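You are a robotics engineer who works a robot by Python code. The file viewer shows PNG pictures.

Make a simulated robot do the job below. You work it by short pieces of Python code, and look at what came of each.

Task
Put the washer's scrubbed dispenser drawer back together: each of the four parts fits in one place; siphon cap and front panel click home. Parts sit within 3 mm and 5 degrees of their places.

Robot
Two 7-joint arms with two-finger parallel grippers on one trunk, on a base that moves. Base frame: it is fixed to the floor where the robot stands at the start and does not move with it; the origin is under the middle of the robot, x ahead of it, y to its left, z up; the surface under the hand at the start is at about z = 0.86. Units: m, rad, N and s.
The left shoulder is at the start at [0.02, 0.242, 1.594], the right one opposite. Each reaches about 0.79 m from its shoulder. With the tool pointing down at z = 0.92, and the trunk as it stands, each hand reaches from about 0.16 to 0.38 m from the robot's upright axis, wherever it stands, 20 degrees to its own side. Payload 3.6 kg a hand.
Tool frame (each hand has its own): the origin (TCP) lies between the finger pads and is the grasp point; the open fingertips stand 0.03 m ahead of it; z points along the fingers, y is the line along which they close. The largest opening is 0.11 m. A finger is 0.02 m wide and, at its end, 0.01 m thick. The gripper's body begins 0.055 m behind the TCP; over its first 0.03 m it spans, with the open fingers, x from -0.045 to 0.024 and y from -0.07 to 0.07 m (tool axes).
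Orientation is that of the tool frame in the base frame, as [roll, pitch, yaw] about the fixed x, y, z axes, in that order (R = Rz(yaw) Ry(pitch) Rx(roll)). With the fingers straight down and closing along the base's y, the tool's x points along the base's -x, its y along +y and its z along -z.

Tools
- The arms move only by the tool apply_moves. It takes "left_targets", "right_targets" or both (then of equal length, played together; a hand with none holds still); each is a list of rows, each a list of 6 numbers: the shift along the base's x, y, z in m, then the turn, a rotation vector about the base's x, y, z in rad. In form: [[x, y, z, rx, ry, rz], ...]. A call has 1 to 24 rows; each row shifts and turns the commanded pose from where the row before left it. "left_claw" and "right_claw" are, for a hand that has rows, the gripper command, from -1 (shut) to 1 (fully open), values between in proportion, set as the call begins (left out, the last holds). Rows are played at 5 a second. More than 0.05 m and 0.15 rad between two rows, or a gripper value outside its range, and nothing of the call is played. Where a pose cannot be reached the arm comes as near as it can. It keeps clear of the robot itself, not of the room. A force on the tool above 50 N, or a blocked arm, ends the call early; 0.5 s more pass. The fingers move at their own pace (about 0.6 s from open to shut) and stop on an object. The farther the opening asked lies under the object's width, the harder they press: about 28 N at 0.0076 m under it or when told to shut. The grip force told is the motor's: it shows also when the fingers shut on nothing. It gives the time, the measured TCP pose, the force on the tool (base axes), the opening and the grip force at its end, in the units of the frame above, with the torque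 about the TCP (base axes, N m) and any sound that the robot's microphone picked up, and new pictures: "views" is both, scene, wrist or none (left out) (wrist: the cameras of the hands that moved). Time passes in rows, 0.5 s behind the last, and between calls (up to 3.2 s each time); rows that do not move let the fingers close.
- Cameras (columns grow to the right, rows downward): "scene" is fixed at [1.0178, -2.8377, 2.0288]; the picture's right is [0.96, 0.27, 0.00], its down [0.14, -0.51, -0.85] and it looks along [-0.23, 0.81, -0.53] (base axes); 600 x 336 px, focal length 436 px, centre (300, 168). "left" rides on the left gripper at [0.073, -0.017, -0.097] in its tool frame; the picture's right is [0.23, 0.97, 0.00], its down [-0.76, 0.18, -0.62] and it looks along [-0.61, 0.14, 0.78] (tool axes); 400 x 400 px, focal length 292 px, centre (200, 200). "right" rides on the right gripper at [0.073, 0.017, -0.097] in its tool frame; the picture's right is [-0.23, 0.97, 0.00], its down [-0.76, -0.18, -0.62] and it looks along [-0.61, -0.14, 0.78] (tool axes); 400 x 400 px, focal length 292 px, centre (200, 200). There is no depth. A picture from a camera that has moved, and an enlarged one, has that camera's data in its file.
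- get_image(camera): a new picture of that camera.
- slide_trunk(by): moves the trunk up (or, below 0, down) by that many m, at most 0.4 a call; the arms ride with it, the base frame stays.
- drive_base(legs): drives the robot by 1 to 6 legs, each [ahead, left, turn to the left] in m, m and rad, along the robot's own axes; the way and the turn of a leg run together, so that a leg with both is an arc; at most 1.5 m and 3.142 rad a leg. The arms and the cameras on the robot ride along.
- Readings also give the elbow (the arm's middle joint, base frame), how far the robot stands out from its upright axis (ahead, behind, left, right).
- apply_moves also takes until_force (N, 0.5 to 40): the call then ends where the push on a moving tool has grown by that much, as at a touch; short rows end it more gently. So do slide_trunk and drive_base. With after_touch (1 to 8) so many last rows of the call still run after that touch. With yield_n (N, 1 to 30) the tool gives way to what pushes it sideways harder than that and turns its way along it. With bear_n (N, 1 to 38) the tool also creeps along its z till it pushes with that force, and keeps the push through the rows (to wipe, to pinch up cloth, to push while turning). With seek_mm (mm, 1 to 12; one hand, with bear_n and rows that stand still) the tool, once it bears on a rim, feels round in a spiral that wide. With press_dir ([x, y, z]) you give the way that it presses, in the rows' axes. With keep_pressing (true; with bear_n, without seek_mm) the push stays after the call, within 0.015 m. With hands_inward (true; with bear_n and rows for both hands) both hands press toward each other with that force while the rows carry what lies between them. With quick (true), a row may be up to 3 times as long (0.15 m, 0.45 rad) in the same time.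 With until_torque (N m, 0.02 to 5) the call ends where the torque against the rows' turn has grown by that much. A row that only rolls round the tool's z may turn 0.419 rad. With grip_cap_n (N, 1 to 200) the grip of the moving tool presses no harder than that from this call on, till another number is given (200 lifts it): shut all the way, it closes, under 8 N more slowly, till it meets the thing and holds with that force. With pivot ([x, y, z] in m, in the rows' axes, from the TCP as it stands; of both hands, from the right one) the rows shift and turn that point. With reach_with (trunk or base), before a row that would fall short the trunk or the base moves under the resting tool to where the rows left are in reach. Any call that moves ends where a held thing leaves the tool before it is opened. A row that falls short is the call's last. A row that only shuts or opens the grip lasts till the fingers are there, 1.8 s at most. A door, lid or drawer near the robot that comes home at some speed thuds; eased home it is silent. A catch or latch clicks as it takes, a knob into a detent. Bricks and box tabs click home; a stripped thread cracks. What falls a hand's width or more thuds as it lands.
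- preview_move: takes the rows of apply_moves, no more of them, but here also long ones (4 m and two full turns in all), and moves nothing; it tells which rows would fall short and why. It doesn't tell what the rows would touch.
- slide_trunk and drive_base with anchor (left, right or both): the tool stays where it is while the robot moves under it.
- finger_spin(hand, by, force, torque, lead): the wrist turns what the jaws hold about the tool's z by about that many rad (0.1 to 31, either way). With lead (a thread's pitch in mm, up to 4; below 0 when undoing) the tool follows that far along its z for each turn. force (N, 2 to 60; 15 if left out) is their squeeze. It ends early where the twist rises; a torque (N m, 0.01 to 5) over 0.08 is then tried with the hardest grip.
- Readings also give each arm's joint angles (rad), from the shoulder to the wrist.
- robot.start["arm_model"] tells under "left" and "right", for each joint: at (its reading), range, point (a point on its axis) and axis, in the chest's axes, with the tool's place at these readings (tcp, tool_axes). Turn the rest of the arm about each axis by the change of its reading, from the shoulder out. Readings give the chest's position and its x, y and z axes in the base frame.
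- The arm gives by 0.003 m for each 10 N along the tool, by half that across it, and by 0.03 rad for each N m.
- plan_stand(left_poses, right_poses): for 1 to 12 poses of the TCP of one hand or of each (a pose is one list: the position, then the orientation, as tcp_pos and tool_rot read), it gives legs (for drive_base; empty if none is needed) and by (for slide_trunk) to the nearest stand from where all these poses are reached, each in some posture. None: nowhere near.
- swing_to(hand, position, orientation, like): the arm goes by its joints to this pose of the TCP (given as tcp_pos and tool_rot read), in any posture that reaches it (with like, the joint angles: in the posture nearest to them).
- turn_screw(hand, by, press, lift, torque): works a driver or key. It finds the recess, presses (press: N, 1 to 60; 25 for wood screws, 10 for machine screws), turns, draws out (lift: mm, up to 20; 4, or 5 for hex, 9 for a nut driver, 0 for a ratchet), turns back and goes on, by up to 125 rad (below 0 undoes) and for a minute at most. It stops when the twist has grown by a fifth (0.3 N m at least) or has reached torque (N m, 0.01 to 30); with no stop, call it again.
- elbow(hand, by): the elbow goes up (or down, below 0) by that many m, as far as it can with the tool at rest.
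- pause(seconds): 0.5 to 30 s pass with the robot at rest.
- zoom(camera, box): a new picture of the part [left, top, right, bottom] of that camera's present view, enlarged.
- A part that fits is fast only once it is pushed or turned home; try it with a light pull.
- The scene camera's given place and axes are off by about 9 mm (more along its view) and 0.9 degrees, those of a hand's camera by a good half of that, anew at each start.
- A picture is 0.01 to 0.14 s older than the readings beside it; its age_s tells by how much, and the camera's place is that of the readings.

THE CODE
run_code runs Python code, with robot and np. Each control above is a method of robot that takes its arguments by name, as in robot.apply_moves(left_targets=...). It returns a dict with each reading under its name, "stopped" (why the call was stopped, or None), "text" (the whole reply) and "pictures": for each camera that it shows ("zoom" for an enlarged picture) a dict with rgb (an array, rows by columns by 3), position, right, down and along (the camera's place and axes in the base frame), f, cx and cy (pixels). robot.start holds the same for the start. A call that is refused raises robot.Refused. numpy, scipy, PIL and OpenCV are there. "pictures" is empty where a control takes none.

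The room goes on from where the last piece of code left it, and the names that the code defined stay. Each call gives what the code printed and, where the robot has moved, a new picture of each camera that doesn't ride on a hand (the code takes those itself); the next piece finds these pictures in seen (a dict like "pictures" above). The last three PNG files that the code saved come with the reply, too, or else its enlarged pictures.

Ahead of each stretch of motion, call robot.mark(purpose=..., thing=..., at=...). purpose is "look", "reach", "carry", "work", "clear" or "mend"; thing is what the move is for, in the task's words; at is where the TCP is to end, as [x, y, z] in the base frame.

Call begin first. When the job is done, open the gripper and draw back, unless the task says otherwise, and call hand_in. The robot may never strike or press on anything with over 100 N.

Request:
begin()

```text
The code runs in /workdir/runs/start0.
time: 0.0
left_tcp_pos: [0.3489, 0.0078, 1.1206]
left_tool_rot: [3.141, 0.0, -3.14]
left_contact_force: [-0.1, -0.5, -0.3]
left_moment: [0.0, 0.02, 0.01]
left_gripper_width: 0.1097
left_finger_force: 0.0
left_joint angles: [0.527, 0.105, -1.098, 1.428, 1.143, -1.946, 1.672]
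left_elbow: [0.1877, 0.2507, 1.328]
right_tcp_pos: [0.3608, -0.3097, 1.1311]
right_tool_rot: [-3.141, 0.0, -3.14]
right_contact_force: [0.4, -0.9, 0.4]
right_moment: [0.03, -0.02, 0.03]
right_gripper_width: 0.1101
right_finger_force: 0.1
right_joint angles: [0.129, -0.112, 0.326, 1.7, 2.192, 2.238, 1.997]
right_elbow: [0.0886, -0.2162, 1.289]
trunk travel left (down, up): [-0.707, 0.056]
robot x, y, heading: [0.0024, -0.0023, 0.001]
stands out: [0.417, 0.271, 0.319, 0.379]
chest position: [0.0012, -0.0002, 1.5945]
chest axes: [[1.0, 0.0, -0.0012], [0.0, 1.0, 0.0001], [0.0012, -0.0001, 1.0]]
at 0 s; pictures: scene
```

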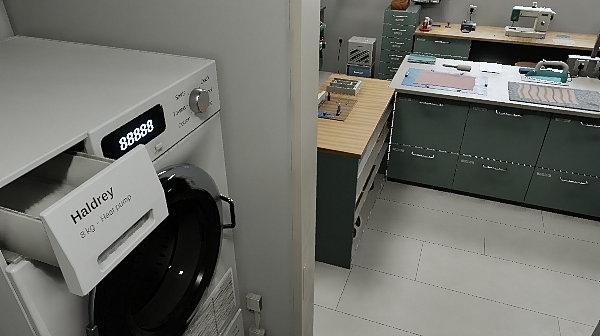

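```python
from PIL import Image
print(robot.start.keys())
print(robot.start['text'])
print(robot.start['arm_model'])
def save(p,name,scale=1):
    im=Image.fromarray(np.asarray(p['rgb']).astype(np.uint8))
    if scale!=1: im=im.resize((int(im.width*scale),int(im.height*scale)),Image.LANCZOS)
    im.save(name)
P={}
for c in ['scene','left','right']:
    r=robot.get_image(camera=c)
    p=r['pictures'][c]; P[c]=p
    print(c,{k:v for k,v in p.items() if k!='rgb'})
    save(p,c+'.png',2)
```

```text
dict_keys(['stopped', 'text', 'time', 'left_tcp_pos', 'left_tool_rot', 'left_contact_force', 'left_moment', 'left_gripper_width', 'left_finger_force', 'left_joint angles', 'left_elbow', 'right_tcp_pos', 'right_tool_rot', 'right_contact_force', 'right_moment', 'right_gripper_width', 'right_finger_force', 'right_joint angles', 'right_elbow', 'trunk travel left (down, up)', 'robot x, y, heading', 'stands out', 'chest position', 'chest axes', 'pictures', 'arm_model'])
time: 0.0
left_tcp_pos: [0.3489, 0.0078, 1.1206]
left_tool_rot: [3.141, 0.0, -3.14]
left_contact_force: [-0.1, -0.5, -0.3]
left_moment: [0.0, 0.02, 0.01]
left_gripper_width: 0.1097
left_finger_force: 0.0
left_joint angles: [0.527, 0.105, -1.098, 1.428, 1.143, -1.946, 1.672]
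left_elbow: [0.1877, 0.2507, 1.328]
right_tcp_pos: [0.3608, -0.3097, 1.1311]
right_tool_rot: [-3.141, 0.0, -3.14]
right_contact_force: [0.4, -0.9, 0.4]
right_moment: [0.03, -0.02, 0.03]
right_gripper_width: 0.1101
right_finger_force: 0.1
right_joint angles: [0.129, -0.112, 0.326, 1.7, 2.192, 2.238, 1.997]
right_elbow: [0.0886, -0.2162, 1.289]
trunk travel left (down, up): [-0.707, 0.056]
robot x, y, heading: [0.0024, -0.0023, 0.001]
stands out: [0.417, 0.271, 0.319, 0.379]
chest position: [0.0012, -0.0002, 1.5945]
chest axes: [[1.0, 0.0, -0.0012], [0.0, 1.0, 0.0001], [0.0012, -0.0001, 1.0]]
{'left': {'at': [0.52709, 0.10559, -1.09694, 1.42838, 1.14389, -1.94587, 1.67115], 'range': [[-1.15192, 2.96706], [-0.40143, 2.56563], [-2.56563, 2.56563], [0.03491, 2.51327], [-2.86234, 2.86234], [-2.86234, 2.86234], [-3.00197, 3.00197]], 'point': [[0.0195, 0.1738, 0.0002], [0.0195, 0.2418, 0.0002], [0.0664, 0.2517, -0.0802], [0.1885, 0.2489, -0.2635], [0.248, 0.1762, -0.2866], [0.3475, 0.0076, -0.2817], [0.3476, 0.0076, -0.3367]], 'axis': [[0.0, -1.0, 0.0001], [0.8641, 0.0, 0.5033], [-0.5005, -0.1053, 0.8593], [-0.7447, -0.4538, -0.4894], [-0.5081, 0.8609, -0.0251], [-0.8622, 0.0867, 0.4991], [-0.0012, 0.0, 1.0]], 'slides': [False, False, False, False, False, False, False], 'tcp': [0.3477, 0.0076, -0.4717], 'tool_axes': [[-1.0, -0.0001, -0.0012], [-0.0001, 1.0, 0.0], [0.0012, 0.0, -1.0]]}, 'right': {'at': [0.12933, -0.11153, 0.32585, 1.70065, 2.19301, 2.23681, 1.99735], 'range': [[-1.15192, 2.96706], [-0.40143, 2.56563], [-2.56563, 2.56563], [0.03491, 2.51327], [-2.86234, 2.86234], [-2.86234, 2.86234], [-3.00197, 3.00197]], 'point': [[0.0195, -0.1736, 0.0003], [0.0195, -0.2416, 0.0003], [0.0315, -0.2312, -0.092], [0.0871, -0.2162, -0.3047], [0.1791, -0.2446, -0.3131], [0.3592, -0.3092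, -0.2712], [0.3593, -0.3091, -0.3262]], 'axis': [[0.0, -1.0, 0.0001], [-0.9916, 0.0, -0.1292], [0.1284, 0.1112, -0.9855], [-0.3038, -0.9415, -0.1458], [0.9195, -0.3298, 0.214], [0.7888, 0.3588, -0.4991], [0.0011, 0.0005, -1.0]], 'slides': [False, False, False, False, False, False, False], 'tcp': [0.3594, -0.309, -0.4612], 'tool_axes': [[-1.0, -0.0003, -0.0011], [-0.0003, 1.0, 0.0005], [0.0011, 0.0005, -1.0]]}}
scene {'position': array([ 1.0178, -2.8377,  2.0288]), 'right': array([0.9632, 0.2686, 0.    ]), 'down': array([ 0.1433, -0.514 , -0.8457]), 'along': array([-0.2272,  0.8147, -0.5336]), 'f': 435.9, 'cx': 300.0, 'cy': 168.0, 'age_s': 0.024}
left {'position': array([ 0.2743, -0.0093,  1.2176]), 'right': array([-0.2263,  0.974 , -0.001 ]), 'down': array([0.7616, 0.1776, 0.6232]), 'along': array([ 0.6072,  0.1402, -0.782 ]), 'f': 292.3, 'cx': 200.0, 'cy': 200.0, 'age_s': 0.03}
right {'position': array([ 0.2863, -0.2914,  1.229 ]), 'right': array([2.258e-01, 9.742e-01, 6.000e-04]), 'down': array([ 0.7618, -0.1769,  0.6232]), 'along': array([ 0.6071, -0.1402, -0.7821]), 'f': 292.3, 'cx': 200.0, 'cy': 200.0, 'age_s': 0.027}
at 0 s; pictures: scene.png, left.png, right.png
```

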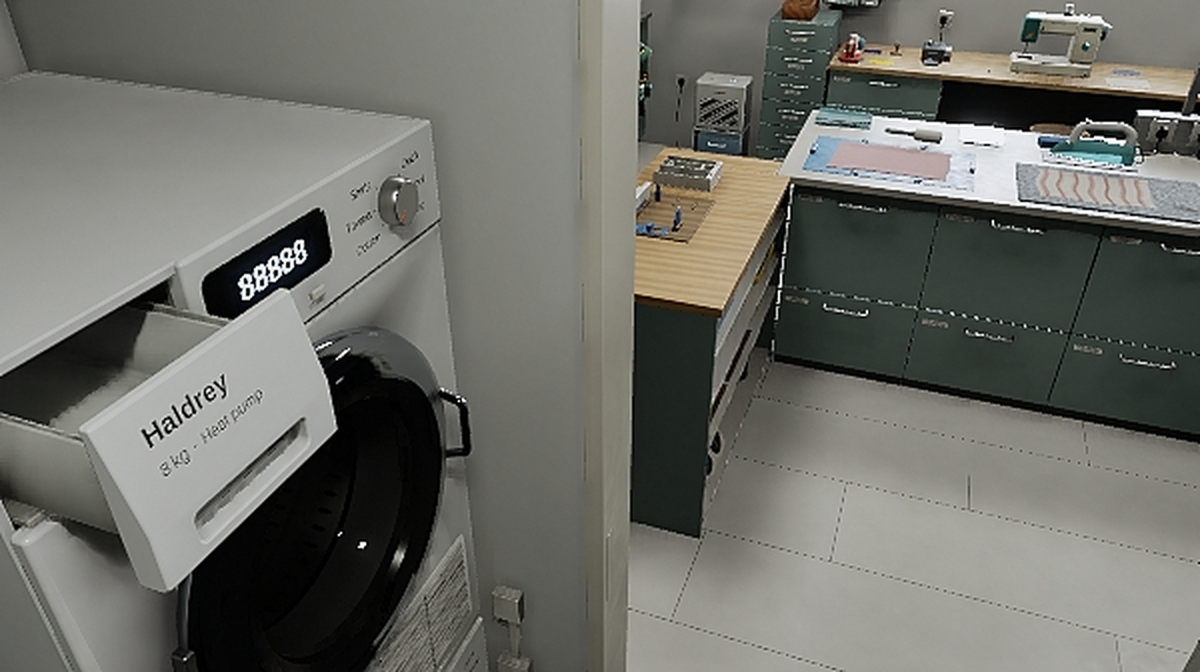

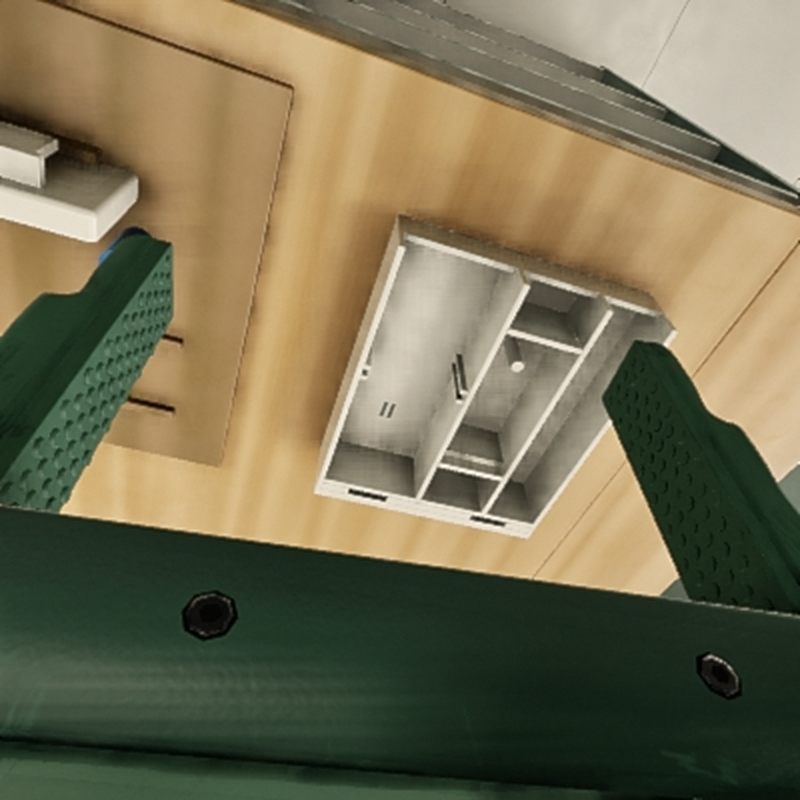

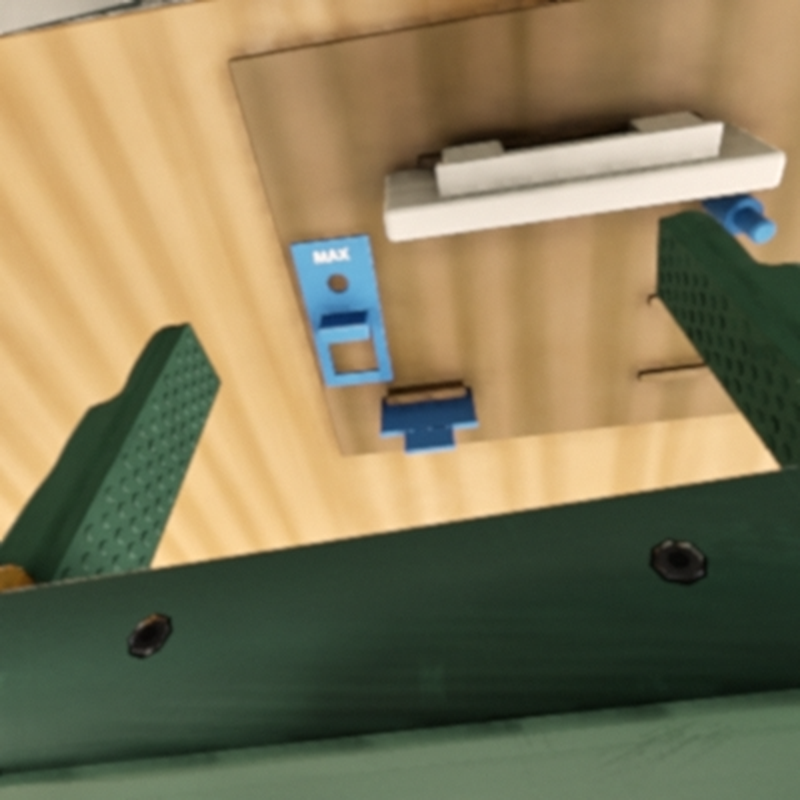

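```python
def Z(cam,box,name=None):
    r=robot.zoom(camera=cam,box=box); p=r['pictures']['zoom']
    if name: save(p,name)
    return p
zs=Z('scene',[310,65,385,130],'zs.png'); print(zs['rgb'].shape,{k:v for k,v in zs.items() if k!='rgb'})
zl=Z('left',[150,95,350,295],'zl.png'); print(zl['rgb'].shape,{k:v for k,v in zl.items() if k!='rgb'})
zr=Z('right',[130,30,400,240],'zr.png'); print(zr['rgb'].shape)
```

```text
(336, 600, 3) {'position': array([ 1.0178, -2.8377,  2.0288]), 'right': array([0.9632, 0.2686, 0.    ]), 'down': array([ 0.1433, -0.514 , -0.8457]), 'along': array([-0.2272,  0.8147, -0.5336]), 'f': 2253.5, 'cx': 54.5, 'cy': 532.4, 'age_s': 0.024}
(400, 400, 3) {'position': array([ 0.2743, -0.0093,  1.2176]), 'right': array([-0.2263,  0.974 , -0.001 ]), 'down': array([0.7616, 0.1776, 0.6232]), 'along': array([ 0.6072,  0.1402, -0.782 ]), 'f': 584.5, 'cx': 100.0, 'cy': 210.0, 'age_s': 0.03}
(400, 400, 3)
at 0 s; pictures: zs.png, zl.png, zr.png
```

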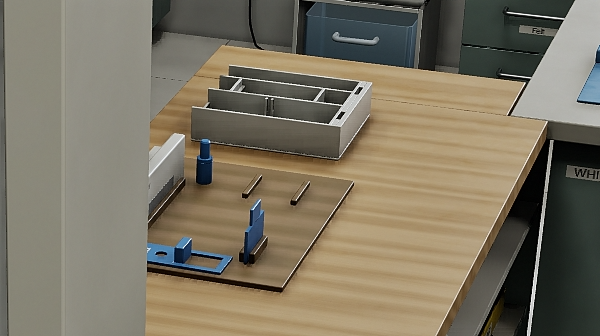

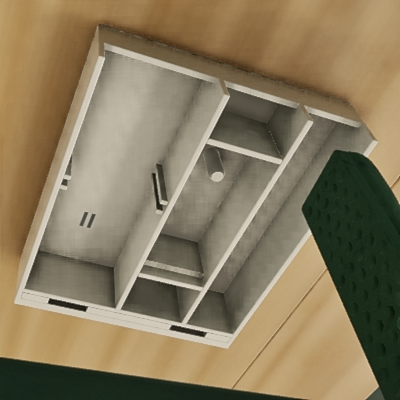

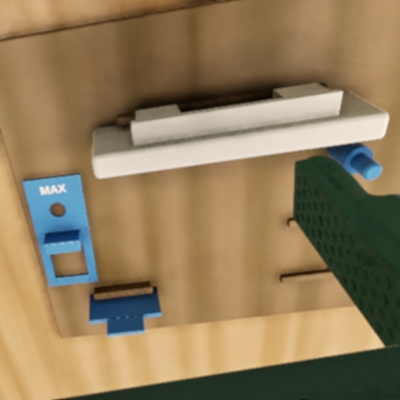

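```python
def mosaic(cam,box,n=None,tile=None):
    # box square tiles at given tile size (px); returns dict with camera
    l,t,r_,b=box
    if cam=='scene': tw=tile; th=tile*336/600; W,H=600,336
    else: tw=th=tile; W=H=400
    nx=int(np.ceil((r_-l)/tw)); ny=int(np.ceil((b-t)/th))
    out=np.zeros((ny*H,nx*W,3),np.uint8); first=None
    for j in range(ny):
        for i in range(nx):
            bx=[l+i*tw,t+j*th,l+(i+1)*tw,t+(j+1)*th]
            p=Z(cam,bx)
            if first is None: first=dict(p)
            else:
                ex=first['cx']-i*W-p['cx']; ey=first['cy']-j*H-p['cy']
                if abs(ex)>0.3 or abs(ey)>0.3 or abs(p['f']-first['f'])>.3: print('mismatch',bx,ex,ey,p['f'])
            out[j*H:(j+1)*H,i*W:(i+1)*W]=p['rgb']
    first['rgb']=out
    return first
ML0=mosaic('left',[150,100,350,300],tile=200/3); save(ML0,'ML0.png'); print(ML0['rgb'].shape,ML0['f'],ML0['cx'],ML0['cy'])
MR0=mosaic('right',[130,40,396,240],tile=200/3); save(MR0,'MR0.png'); print(MR0['rgb'].shape,MR0['f'],MR0['cx'],MR0['cy'])
MS0=Z('scene',[300,70,400,126]); save(MS0,'MS0.png',2); print(MS0['f'],MS0['cx'],MS0['cy'])
```

```text
mismatch [283.33333333333337, 100.0, 350.0, 166.66666666666669] -0.5 0.0 1752.6
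mismatch [216.66666666666669, 166.66666666666669, 283.33333333333337, 233.33333333333334] 0.19999999999997442 -0.2999999999999545 1755.3
mismatch [283.33333333333337, 166.66666666666669, 350.0, 233.33333333333334] -0.5 -0.2999999999999545 1752.6
mismatch [150.0, 233.33333333333334, 216.66666666666669, 300.0] 0.0 -0.5999999999999659 1752.6
mismatch [216.66666666666669, 233.33333333333334, 283.33333333333337, 300.0] -0.20000000000001705 -0.5999999999999659 1752.6
mismatch [283.33333333333337, 233.33333333333334, 350.0, 300.0] -0.5 -0.5999999999999659 1752.6
(1200, 1200, 3) 1752.6 299.9 599.7
mismatch [263.33333333333337, 40.0, 330.0, 106.66666666666667] -0.5999999999999659 0.0 1752.6
mismatch [330.0, 40.0, 396.6666666666667, 106.66666666666667] -0.6000000000000227 0.0 1752.6
mismatch [196.66666666666669, 106.66666666666667, 263.33333333333337, 173.33333333333334] 1.0658141036401503e-14 -0.8999999999999773 1755.3
mismatch [263.33333333333337, 106.66666666666667, 330.0, 173.33333333333334] -0.5999999999999659 -0.2999999999999545 1752.6
mismatch [330.0, 106.66666666666667, 396.6666666666667, 173.33333333333334] -0.6000000000000227 -0.2999999999999545 1752.6
mismatch [130.0, 173.33333333333334, 196.66666666666669, 240.0] 0.0 -0.5999999999999943 1752.6
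mismatch [196.66666666666669, 173.33333333333334, 263.33333333333337, 240.0] -0.29999999999999005 -0.5999999999999943 1752.6
mismatch [263.33333333333337, 173.33333333333334, 330.0, 240.0] -0.5999999999999659 -0.5999999999999943 1752.6
mismatch [330.0, 173.33333333333334, 396.6666666666667, 240.0] -0.6000000000000227 -0.5999999999999943 1752.6
(1200, 1600, 3) 1752.6 419.8 959.5
2615.7 0.0 588.0
at 0 s; pictures: ML0.png, MR0.png, MS0.png
```

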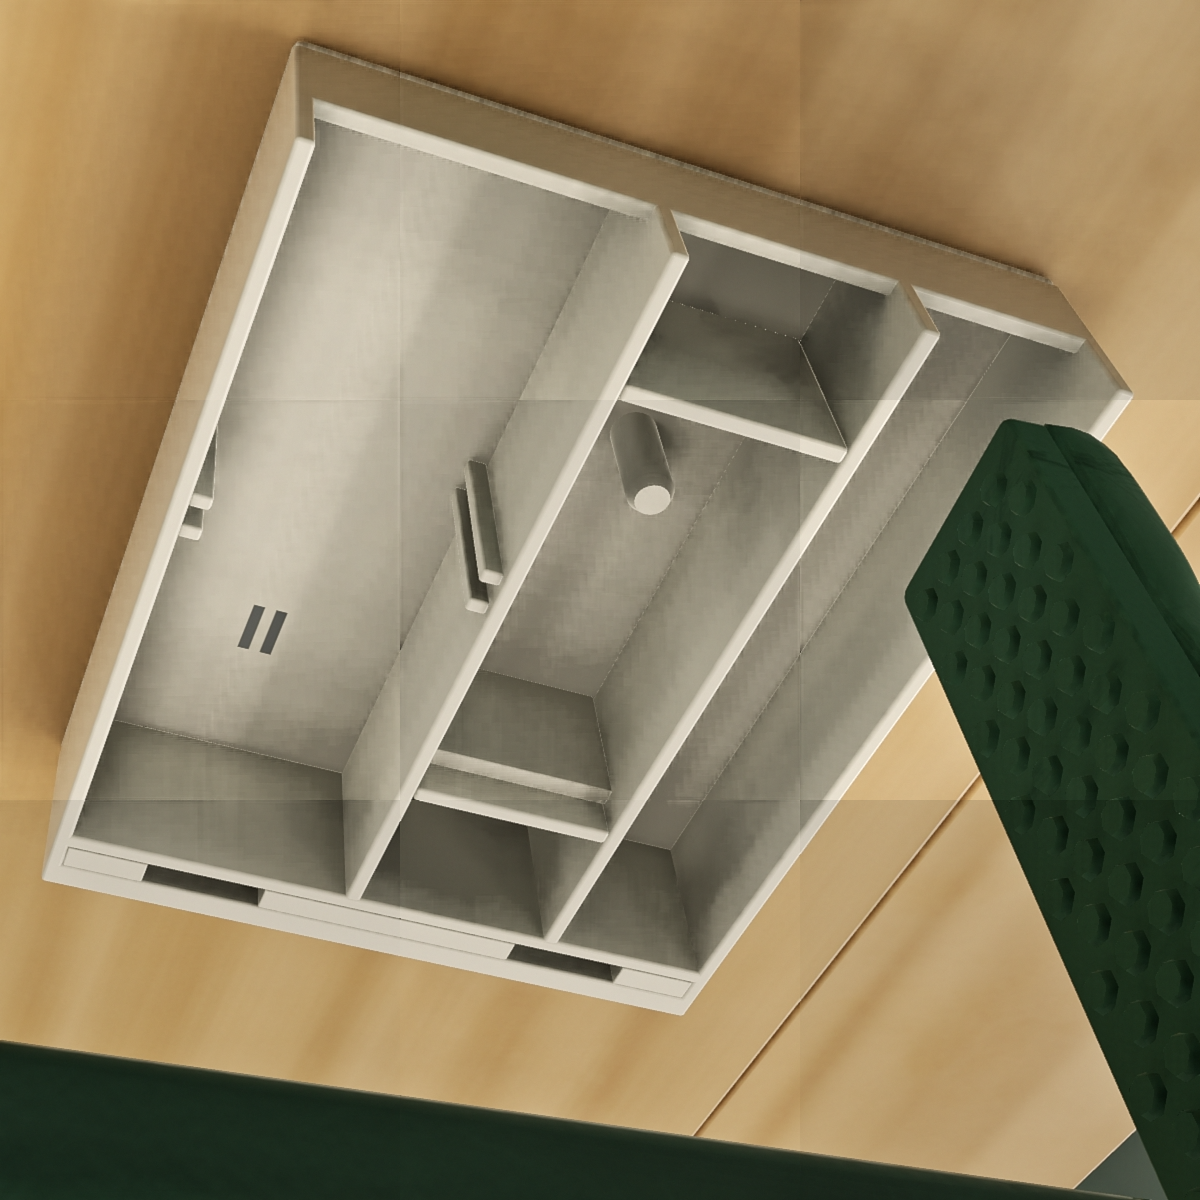

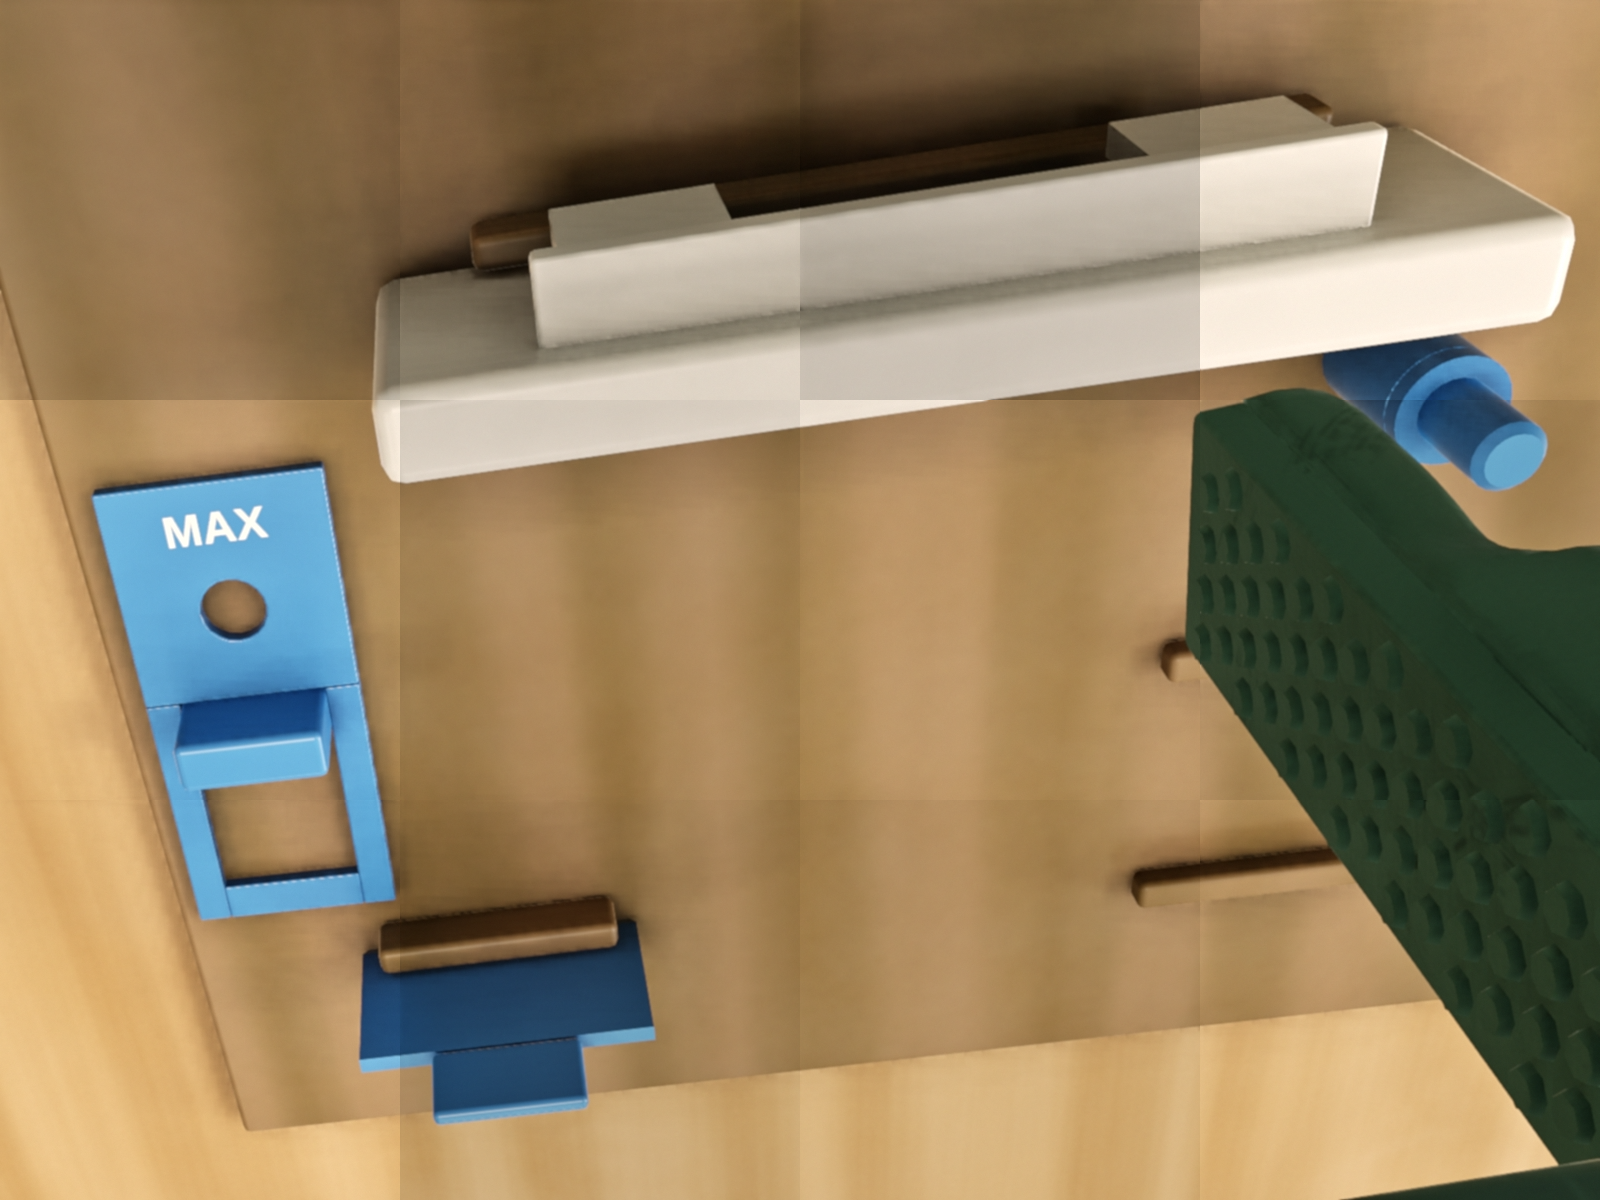

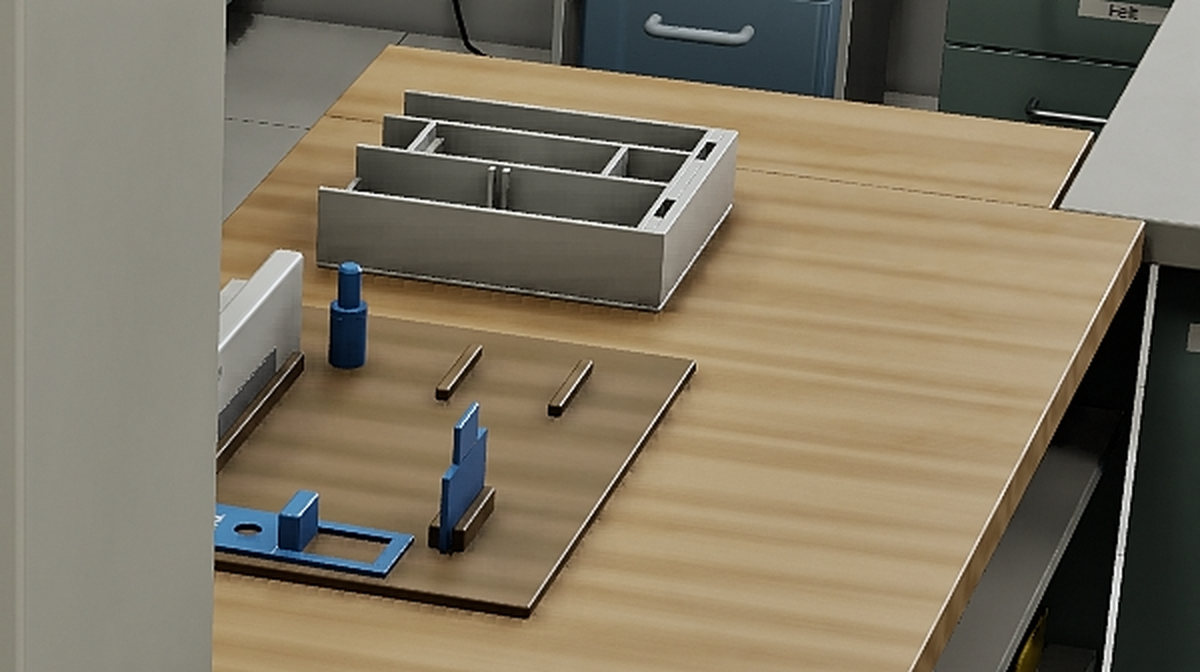

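```python
def ray(p,u,v):
    d=p['along']+p['right']*(u-p['cx'])/p['f']+p['down']*(v-p['cy'])/p['f']
    return np.array(p['position']),d/np.linalg.norm(d)
def onz(p,u,v,z):
    o,d=ray(p,u,v); return o+d*(z-o[2])/d[2]
def proj(p,X):
    d=np.asarray(X)-p['position']; w=d@p['along']
    return np.stack([p['cx']+p['f']*(d@p['right'])/w,p['cy']+p['f']*(d@p['down'])/w],-1)
def tri(obs):
    A=np.zeros((3,3));b=np.zeros(3)
    for p,u,v in obs:
        o,d=ray(p,u,v);M=np.eye(3)-np.outer(d,d);A+=M;b+=M@o
    X=np.linalg.solve(A,b)
    return X,[np.round(proj(p,X)-[u,v],1) for p,u,v in obs]
np.set_printoptions(precision=4,suppress=True)
print('drawer bottom corners')
for uv in [(297,42),(1055,283),(62,750)]: print(onz(ML0,*uv,0.86))
for z in [0.90,0.905,0.91,0.915]:
    print('top',z,[onz(ML0,*uv,z) for uv in [(298,140),(1133,393),(43,880),(683,1016)]])
print('post base',onz(ML0,634,432,0.863),[onz(ML0,652,499,z) for z in (0.885,0.89,0.895)])
print('board',[onz(MR0,*uv,0.865) for uv in [(247,1130)]], onz(P['right'],116,30,0.865), onz(P['left'],146,44,0.865), onz(P['left'],111,232,0.865))
print('insert',[onz(MR0,*uv,0.868) for uv in [(94,495),(322,467),(396,898),(202,919),(234,609)]])
print('flap bottom',[onz(MR0,*uv,0.865) for uv in [(364,953),(636,921)]])
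for z in [0.9,0.91,0.92,0.93]: print(z,[onz(MR0,*uv,z) for uv in [(360,1060),(655,1027),(435,1112),(587,1096)]])
for z in [0.92,0.93,0.94]: print('panel',z,[onz(MR0,*uv,z) for uv in [(385,405),(1572,220),(395,483),(1555,318)]],'cap',onz(MR0,1512,458,z))
print('panel bottom',[onz(MR0,*uv,0.865) for uv in [(380,283),(1415,127)]])
print(tri([(ML0,43,880),(MS0,663/2,236/2)]))
print(tri([(ML0,683,1016),(MS0,738/2,131/2)]))
print(tri([(ML0,298,140),(MS0,318/2,190/2)]))
print(tri([(ML0,297,42),(MS0,317/2,266/2)]))
print(tri([(MR0,1512,458),(MS0,350/2,266/2)]))
print(tri([(MR0,247,1130),(MS0,528/2,610/2)]))
print(tri([(MR0,234,609),(MS0,248/2,528/2)]))
print(tri([(MR0,435,1117),(MS0,458/2,430/2)]))
```

```text
drawer bottom corners
[0.4075 0.0206 0.86  ]
[0.423  0.2016 0.86  ]
[0.6195 0.0021 0.86  ]
top 0.9 [array([0.4112, 0.0218, 0.9   ]), array([0.4264, 0.2067, 0.9   ]), array([0.6291, 0.0027, 0.9   ]), array([0.6442, 0.1887, 0.9   ])]
top 0.905 [array([0.4091, 0.0213, 0.905 ]), array([0.424 , 0.2033, 0.905 ]), array([0.6236, 0.0025, 0.905 ]), array([0.6384, 0.1855, 0.905 ])]
top 0.91 [array([0.4069, 0.0208, 0.91  ]), array([0.4216, 0.1999, 0.91  ]), array([0.618 , 0.0023, 0.91  ]), array([0.6326, 0.1824, 0.91  ])]
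top 0.915 [array([0.4048, 0.0203, 0.915 ]), array([0.4192, 0.1965, 0.915 ]), array([0.6124, 0.0022, 0.915 ]), array([0.6267, 0.1793, 0.915 ])]
post base [0.4812 0.1208 0.863 ] [array([0.4849, 0.1231, 0.885 ]), array([0.4817, 0.1211, 0.89  ]), array([0.4786, 0.1191, 0.895 ])]
board [array([ 0.6187, -0.4193,  0.865 ])] [ 0.3178 -0.3923  0.865 ] [ 0.351  -0.0519  0.865 ] [ 0.6496 -0.077   0.865 ]
insert [array([ 0.4247, -0.396 ,  0.868 ]), array([ 0.4298, -0.346 ,  0.868 ]), array([ 0.5455, -0.3575,  0.868 ]), array([ 0.5407, -0.408 ,  0.868 ]), array([ 0.4578, -0.3742,  0.868 ])]
flap bottom [array([ 0.5634, -0.3705,  0.865 ]), array([ 0.5691, -0.2988,  0.865 ])]
0.9 [array([ 0.5698, -0.3723,  0.9   ]), array([ 0.5757, -0.2985,  0.9   ]), array([ 0.5916, -0.3579,  0.9   ]), array([ 0.5949, -0.3188,  0.9   ])]
0.91 [array([ 0.5611, -0.3699,  0.91  ]), array([ 0.5669, -0.2982,  0.91  ]), array([ 0.5823, -0.3559,  0.91  ]), array([ 0.5855, -0.3179,  0.91  ])]
0.92 [array([ 0.5525, -0.3674,  0.92  ]), array([ 0.5581, -0.298 ,  0.92  ]), array([ 0.573 , -0.3539,  0.92  ]), array([ 0.5761, -0.3171,  0.92  ])]
0.93 [array([ 0.5439, -0.3649,  0.93  ]), array([ 0.5493, -0.2978,  0.93  ]), array([ 0.5637, -0.3518,  0.93  ]), array([ 0.5667, -0.3163,  0.93  ])]
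panel 0.92 [array([ 0.4004, -0.3241,  0.92  ]), array([ 0.4147, -0.1213,  0.92  ]), array([ 0.4152, -0.3258,  0.92  ]), array([ 0.4315, -0.1214,  0.92  ])] cap [ 0.4568 -0.1248  0.92  ]
panel 0.93 [array([ 0.3967, -0.323 ,  0.93  ]), array([ 0.4105, -0.1269,  0.93  ]), array([ 0.411 , -0.3247,  0.93  ]), array([ 0.4268, -0.1269,  0.93  ])] cap [ 0.4513 -0.1302  0.93  ]
panel 0.94 [array([ 0.393, -0.322,  0.94 ]), array([ 0.4064, -0.1324,  0.94  ]), array([ 0.4068, -0.3236,  0.94  ]), array([ 0.4221, -0.1324,  0.94  ])] cap [ 0.4458 -0.1356  0.94  ]
panel bottom [array([ 0.3959, -0.3249,  0.865 ]), array([ 0.4124, -0.1235,  0.865 ])]
(array([ 0.6299, -0.0007,  0.8868]), [array([ -7.6, -36.4]), array([ 6.2, -6.4])])
(array([0.6444, 0.1875, 0.8852]), [array([-12.7, -41.1]), array([ 5.9, -8.4])])
(array([0.4177, 0.0228, 0.877 ]), [array([ -2.4, -16.8]), array([ 2.6, -1.2])])
(array([0.4174, 0.0226, 0.8286]), [array([-1.2, -8.5]), array([ 1.4, -0.6])])
(array([ 0.4674, -0.113 ,  0.8908]), [array([-16.1, -22. ]), array([ 3.7, -3.1])])
(array([ 0.631 , -0.4273,  0.8449]), [array([ -8.8, -13.8]), array([ 3.9, -2.8])])
(array([ 0.4682, -0.3794,  0.8458]), [array([-0.4, -0.8]), array([ 0.1, -0.1])])
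(array([ 0.5778, -0.3579,  0.9093]), [array([-11.8, -18.6]), array([ 4.1, -3.3])])
at 0 s; pictures: none, as the robot has not moved
```

```python
from scipy.spatial.transform import Rotation as Rot
print('table edge',onz(P['left'],120,0,0.86),onz(P['left'],399,106,0.86),onz(P['right'],0,18,0.86),onz(P['right'],100,0,0.86))
yaw0=np.radians(-4.8)
def pose(x,y,z,dy): return [x,y,z,np.pi,0,float((np.pi+dy+np.pi)%(2*np.pi)-np.pi)]
R90=np.pi/2+yaw0; L90=-np.pi/2+yaw0
cap=[(0.457,-0.125,0.935),(0.481,0.121,0.935),(0.481,0.121,1.02)]
ins=[(0.49,-0.377,0.905),(0.51,0.118,0.935),(0.51,0.118,1.0)]
flap=[(0.566,-0.335,0.945),(0.52,0.05,0.945),(0.52,0.05,1.02),(0.566,-0.335,1.02)]
pan=[(0.41,-0.225,0.95),(0.635,0.092,0.945),(0.635,0.092,1.02),(0.41,-0.225,1.02)]
def ps(**k):
    try:
        r=robot.plan_stand(**k); print(r['text'])
    except Exception as e: print('ERR',e)
ps(right_poses=[pose(*p,R90) for p in ins+flap+pan], left_poses=[pose(*p,0) for p in cap])
ps(right_poses=[pose(*p,R90) for p in ins+flap], left_poses=[pose(*p,L90) for p in cap+pan])
ps(right_poses=[pose(*p,R90) for p in ins+flap+pan])
ps(right_poses=[pose(*p,R90) for p in ins+flap])
ps(left_poses=[pose(*p,L90) for p in cap+pan])
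ps(left_poses=[pose(*p,0) for p in cap])
```

```text
table edge [ 0.3181 -0.0827  0.86  ] [0.35   0.2621 0.86  ] [ 0.2794 -0.511   0.86  ] [ 0.2889 -0.399   0.86  ]
legs: [[0.075, 0.15, 0.0], [0.0, 0.0, -0.262]]
by: -0.5
legs: [[0.075, -0.15, 0.0], [0.0, 0.0, 0.262]]
by: -0.5
legs: [[0.075, 0.15, 0.0], [0.0, 0.0, 0.262]]
by: -0.4
legs: [[0.075, 0.075, 0.0]]
by: -0.4
legs: [[0.075, -0.075, 0.0]]
by: -0.5
legs: [[0.075, -0.075, 0.0]]
by: -0.3
at 0 s; pictures: scene
```

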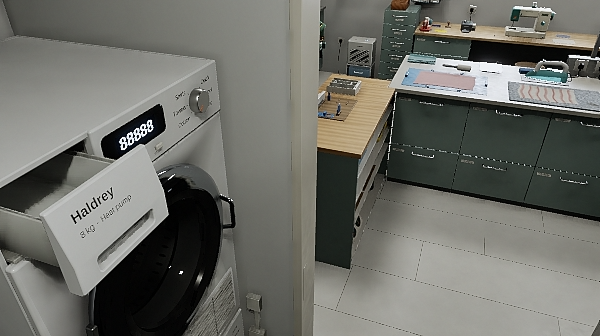

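```python
a=Z('scene',[280,0,480,112]); save(a,'a.png',2)
b=Z('left',[200,0,400,200]); save(b,'b.png',2)
c=Z('right',[0,0,133,133]); save(c,'c.png',2)
AM=robot.start['arm_model']
def fk(hand,q,full=False):
    m=AM[hand]; R=np.eye(3); t=np.zeros(3); pts=[]
    for i in range(7):
        p=np.array(m['point'][i]); ax=np.array(m['axis'][i]); ax/=np.linalg.norm(ax)
        pts.append(R@p+t)
        Ri=Rot.from_rotvec(ax*(q[i]-m['at'][i])).as_matrix()
        t=R@(p-Ri@p)+t; R=R@Ri
    T=np.array(m['tool_axes']).T
    if full: return R@np.array(m['tcp'])+t,R@T,np.array(pts)
    return R@np.array(m['tcp'])+t,R@T
for q4 in [0.035,0.2,0.4,0.6,0.8]:
    q=list(AM['left']['at']); q[3]=q4
    _,_,pts=fk('left',q,True); print(q4,np.linalg.norm(pts[5]-pts[1]))
print(onz(P['left'],301,33,0),onz(P['left'],215,0,0))
```

```text
0.035 0.6009307806493718
0.2 0.6028327923074093
0.4 0.5996499699929116
0.6 0.5904851588355523
0.8 0.5754303837386678
[0.3747 0.3921 0.    ] [0.3493 0.0599 0.    ]
at 0 s; pictures: a.png, b.png, c.png
```

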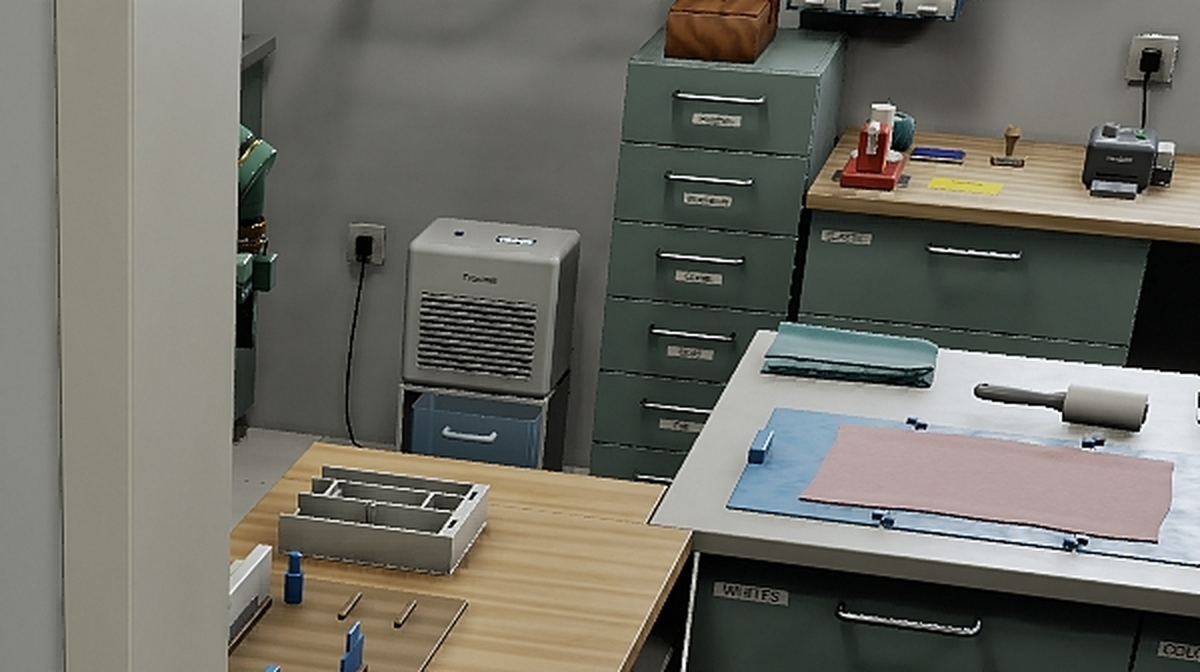

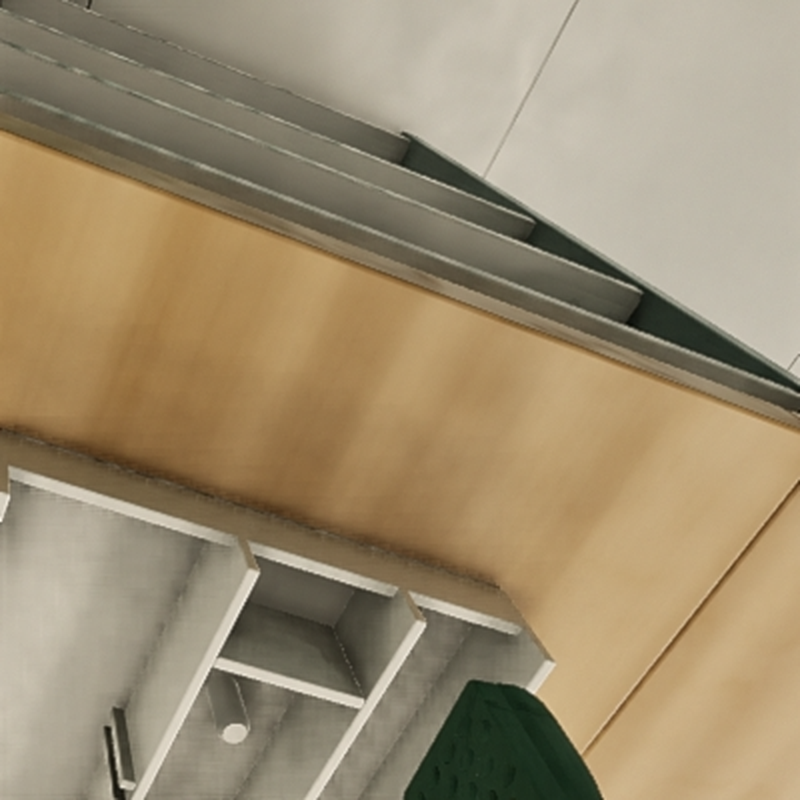

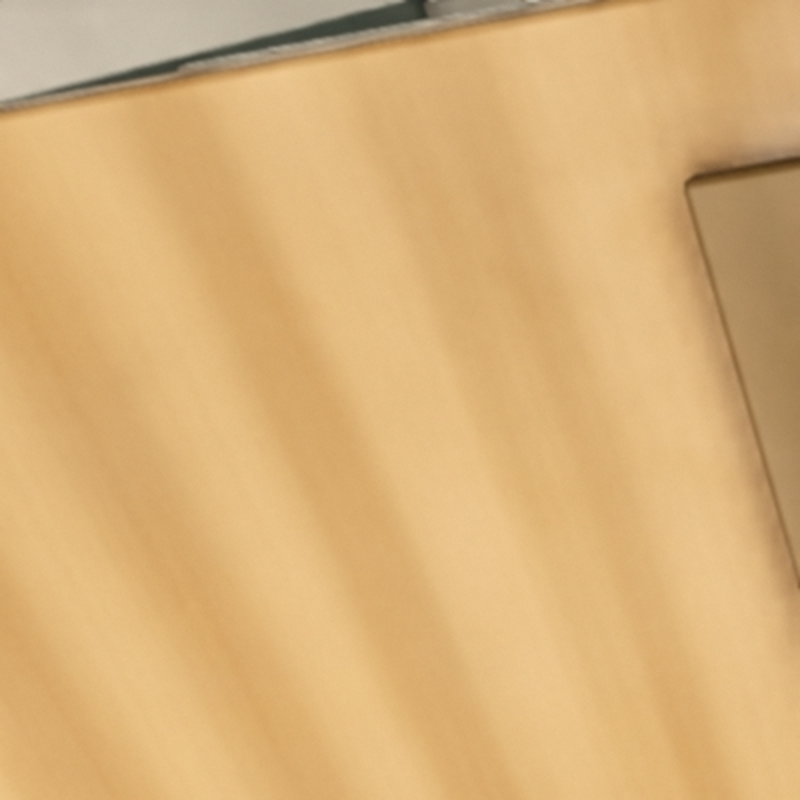

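```python
from scipy.optimize import least_squares
def Rtool(dy): return Rot.from_euler('xyz',[np.pi,0,np.pi+dy]).as_matrix()
def Rz(a): return Rot.from_rotvec([0,0,a]).as_matrix()
def ik(hand,p,R,q0,margin=0.08):
    rg=np.array(AM[hand]['range']); lo=rg[:,0]+margin; hi=rg[:,1]-margin; lo[3]=0.45
    q0=np.clip(q0,lo+1e-4,hi-1e-4)
    def f(q):
        pp,RR=fk(hand,q)
        return np.r_[(pp-p)*10,Rot.from_matrix(RR@R.T).as_rotvec()*3,(q-q0)*0.003]
    s=least_squares(f,q0,bounds=(lo,hi),max_nfev=60)
    return s.x,np.linalg.norm(s.fun[:6])/10
pts=[cap[0],cap[1],ins[0],ins[1],ins[2],flap[0],flap[1],pan[0],pan[3],pan[1],pan[2]]
import time
t0=time.time()
for (bx,by,th,dz) in [(0.02,0.05,0.5,-0.3),(0.03,0.1,0.4,-0.3),(0.03,0.1,0.5,-0.3),(0.02,0.05,0.6,-0.3),(0.04,0.15,0.3,-0.35),(0.06,0.2,0.0,-0.35)]:
    q=np.array(AM['right']['at']); es=[];qs=[]
    for p in pts:
        pc=Rz(-th)@(np.array(p)-[bx,by,1.5945+dz])
        q,e=ik('right',pc,Rtool(R90-th),q); es.append(e); qs.append(q)
    print((bx,by,th,dz),np.round(np.array(es)*1000,1))
    if (bx,by,th)==(0.03,0.1,0.5): print(np.round(qs,2))
print(time.time()-t0)
```

```text
(0.02, 0.05, 0.5, -0.3) [ 0.   0.   0.   0.   0.   0.   0.   0.  24.2  0.   0. ]
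(0.03, 0.1, 0.4, -0.3) [ 0.   0.   0.   0.   0.   0.   0.   0.  23.5  0.   0. ]
(0.03, 0.1, 0.5, -0.3) [ 0.   0.   0.   0.   0.   0.   0.   0.  24.1  0.   0. ]
[[-0.22  0.58  0.25  2.14  2.78  2.56  1.25]
 [ 0.4   0.28 -0.41  1.78  2.44  2.7   1.51]
 [-0.2   0.55  0.92  1.54  2.78  2.33  0.49]
 [ 0.4   0.13 -0.21  1.68  2.14  2.78  1.18]
 [ 0.64  0.46 -0.56  1.78  2.68  2.78  1.61]
 [ 0.01  0.71  0.68  1.43  2.78  2.41  0.61]
 [ 0.35  0.36 -0.21  1.8   2.38  2.78  1.24]
 [-0.45  0.43  0.7   2.23  2.67  2.71  0.77]
 [-0.53  0.58  0.76  2.35  2.78  2.78  0.89]
 [ 0.71  0.09  0.05  1.15  2.28  2.38  1.17]
 [ 0.81  0.27 -0.2   1.27  2.32  2.75  1.08]]
(0.02, 0.05, 0.6, -0.3) [ 0.  0.  0.  0.  0.  0.  0.  0. 24.  0.  0.]
(0.04, 0.15, 0.3, -0.35) [ 0.   0.   0.   0.  15.5  0.   0.   6.5 57.7  0.   0. ]
(0.06, 0.2, 0.0, -0.35) [ 0.   0.   0.   0.   1.5  0.   0.   0.  45.1  0.   0. ]
2.49652099609375
at 0 s; pictures: none, as the robot has not moved
```

```python
pts=[(0.457,-0.125,0.99),cap[0],(0.481,0.121,1.0),cap[1],ins[0],ins[1],(0.51,0.118,0.99),flap[0],(0.566,-0.335,1.01),(0.52,0.05,1.01),flap[1],pan[0],(0.41,-0.225,0.985),pan[1],(0.635,0.092,1.0)]
for (bx,by,th,dz) in [(0.0,0.05,0.5,-0.22),(0.0,0.1,0.5,-0.22),(0.02,0.1,0.5,-0.22),(0.02,0.1,0.5,-0.2),(0.02,0.1,0.6,-0.2),(0.02,0.12,0.4,-0.24),(0.03,0.15,0.3,-0.25),(0.04,0.2,0.2,-0.25),(0.06,0.25,0.0,-0.3)]:
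    q=np.array(AM['right']['at']); es=[];qs=[]
    for p in pts:
        pc=Rz(-th)@(np.array(p)-[bx,by,1.5945+dz])
        q,e=ik('right',pc,Rtool(R90-th),q); es.append(e); qs.append(q)
    print((bx,by,th,dz),np.round(np.array(es)*1000,0),np.round(np.min(qs,0),2),np.round(np.max(qs,0),2))
r=robot.preview_move(right_targets=[[0.1,0.18,-0.15,0,0,1.48]]); print(r['text'])
```

```text
(0.0, 0.05, 0.5, -0.22) [0. 0. 0. 0. 0. 0. 0. 0. 0. 0. 0. 0. 0. 9. 0.] [-0.28 -0.15 -0.33  0.45  2.15  1.63  0.66] [0.97 0.65 0.8  2.1  2.78 2.63 1.67]
(0.0, 0.1, 0.5, -0.22) [0. 0. 0. 0. 0. 0. 0. 0. 0. 0. 0. 0. 0. 0. 0.] [-0.32  0.05 -0.31  0.62  2.36  1.78  0.55] [0.85 0.72 0.91 2.05 2.78 2.65 1.59]
(0.02, 0.1, 0.5, -0.22) [0. 0. 0. 0. 0. 0. 0. 0. 0. 0. 0. 0. 0. 0. 0.] [-0.3  -0.18 -0.33  0.83  1.99  1.88  0.44] [0.77 0.61 0.94 2.11 2.78 2.78 1.59]
(0.02, 0.1, 0.5, -0.2) [0. 0. 0. 0. 0. 0. 0. 0. 0. 0. 0. 0. 0. 0. 0.] [-0.36  0.02 -0.26  0.73  2.28  1.79  0.54] [0.76 0.66 0.95 2.06 2.78 2.62 1.6 ]
(0.02, 0.1, 0.6, -0.2) [0. 0. 0. 0. 0. 0. 0. 0. 0. 0. 0. 0. 0. 0. 0.] [-0.43 -0.07 -0.18  0.95  2.2   1.92  0.49] [0.62 0.64 1.12 2.09 2.78 2.67 1.58]
(0.02, 0.12, 0.4, -0.24) [0. 0. 0. 0. 0. 0. 0. 0. 0. 0. 0. 0. 0. 0. 0.] [-0.31  0.05 -0.45  0.75  2.35  1.91  0.53] [0.83 0.73 0.79 2.08 2.78 2.77 1.55]
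(0.03, 0.15, 0.3, -0.25) [0. 0. 0. 0. 0. 0. 0. 0. 0. 0. 0. 0. 0. 0. 0.] [-0.25 -0.01 -0.51  0.74  2.39  1.93  0.43] [0.85 0.67 0.68 2.02 2.78 2.78 1.48]
(0.04, 0.2, 0.2, -0.25) [0. 0. 0. 0. 0. 0. 0. 0. 0. 0. 0. 0. 0. 0. 0.] [-0.15 -0.02 -0.51  0.64  2.46  1.85  0.44] [0.86 0.73 0.59 1.9  2.78 2.73 1.4 ]
(0.06, 0.25, 0.0, -0.3) [ 0.  0.  0.  0.  0.  0.  0. 16.  4.  0.  0.  0.  0.  0.  0.] [ 0.11 -0.09 -0.73  0.45  1.76  1.77  0.26] [1.23 0.74 0.96 1.81 2.78 2.78 1.33]
right hand would fall short: row 1 (row 1: the arm is stretched; short by 0.021 m and 0.122 rad; the last pose is in reach with the trunk moved by -0.1 m; with reach_with the robot looks for a place from which the rows are in reach)
at 0 s; pictures: scene
```

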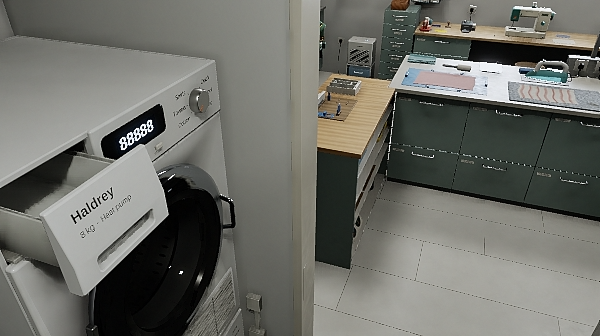

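```python
import pickle
S=dict(robot.start)
def tp(hand,s=None):
    s=s or S
    return np.array(s[hand+'_tcp_pos']),Rot.from_euler('xyz',s[hand+'_tool_rot']).as_matrix()
V={}
def shot(name,cam,box=(0,0,400,320),tile=80):
    m=mosaic(cam,box,tile=tile); m['cam']=cam
    if cam!='scene':
        m['tcp'],m['R']=tp(cam); m['w']=S[cam+'_gripper_width']
    V[name]=m; save(m,name+'.png'); return m
t0=time.time()
shot('L0','left'); shot('R0','right'); print(time.time()-t0)
def Rleft(head,tilt): return Rz(head)@Rot.from_rotvec([0,-tilt,0]).as_matrix()@Rtool(0)
th=0.5;bx,by=0.02,0.12
pl=Rz(-th)@np.array([0.33-bx,0.25-by,0]); print(pl)
for dz in [0,-0.13,-0.21]:
    print(ik('left',pl+[0,0,1.06-1.5945-dz],Rleft(np.radians(-33)-th,np.radians(25)),np.array(AM['left']['at'])))
print(robot.get_image(camera='left').keys())
```

```text
19.36655831336975
[ 0.3344 -0.0345  0.    ]
(array([ 0.5893,  0.2323, -1.4778,  1.3788,  0.8071, -0.9895,  0.483 ]), np.float64(1.120245155594984e-06))
(array([ 0.6116,  0.3073, -1.272 ,  1.8147,  1.0165, -1.508 ,  0.6751]), np.float64(7.253153582038244e-07))
(array([ 0.6553,  0.2767, -1.1428,  1.9863,  1.2256, -1.8353,  0.8361]), np.float64(1.1702697654420268e-06))
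dict_keys(['stopped', 'text', 'taken', 'pictures'])
at 0 s; pictures: L0.png, R0.png
```

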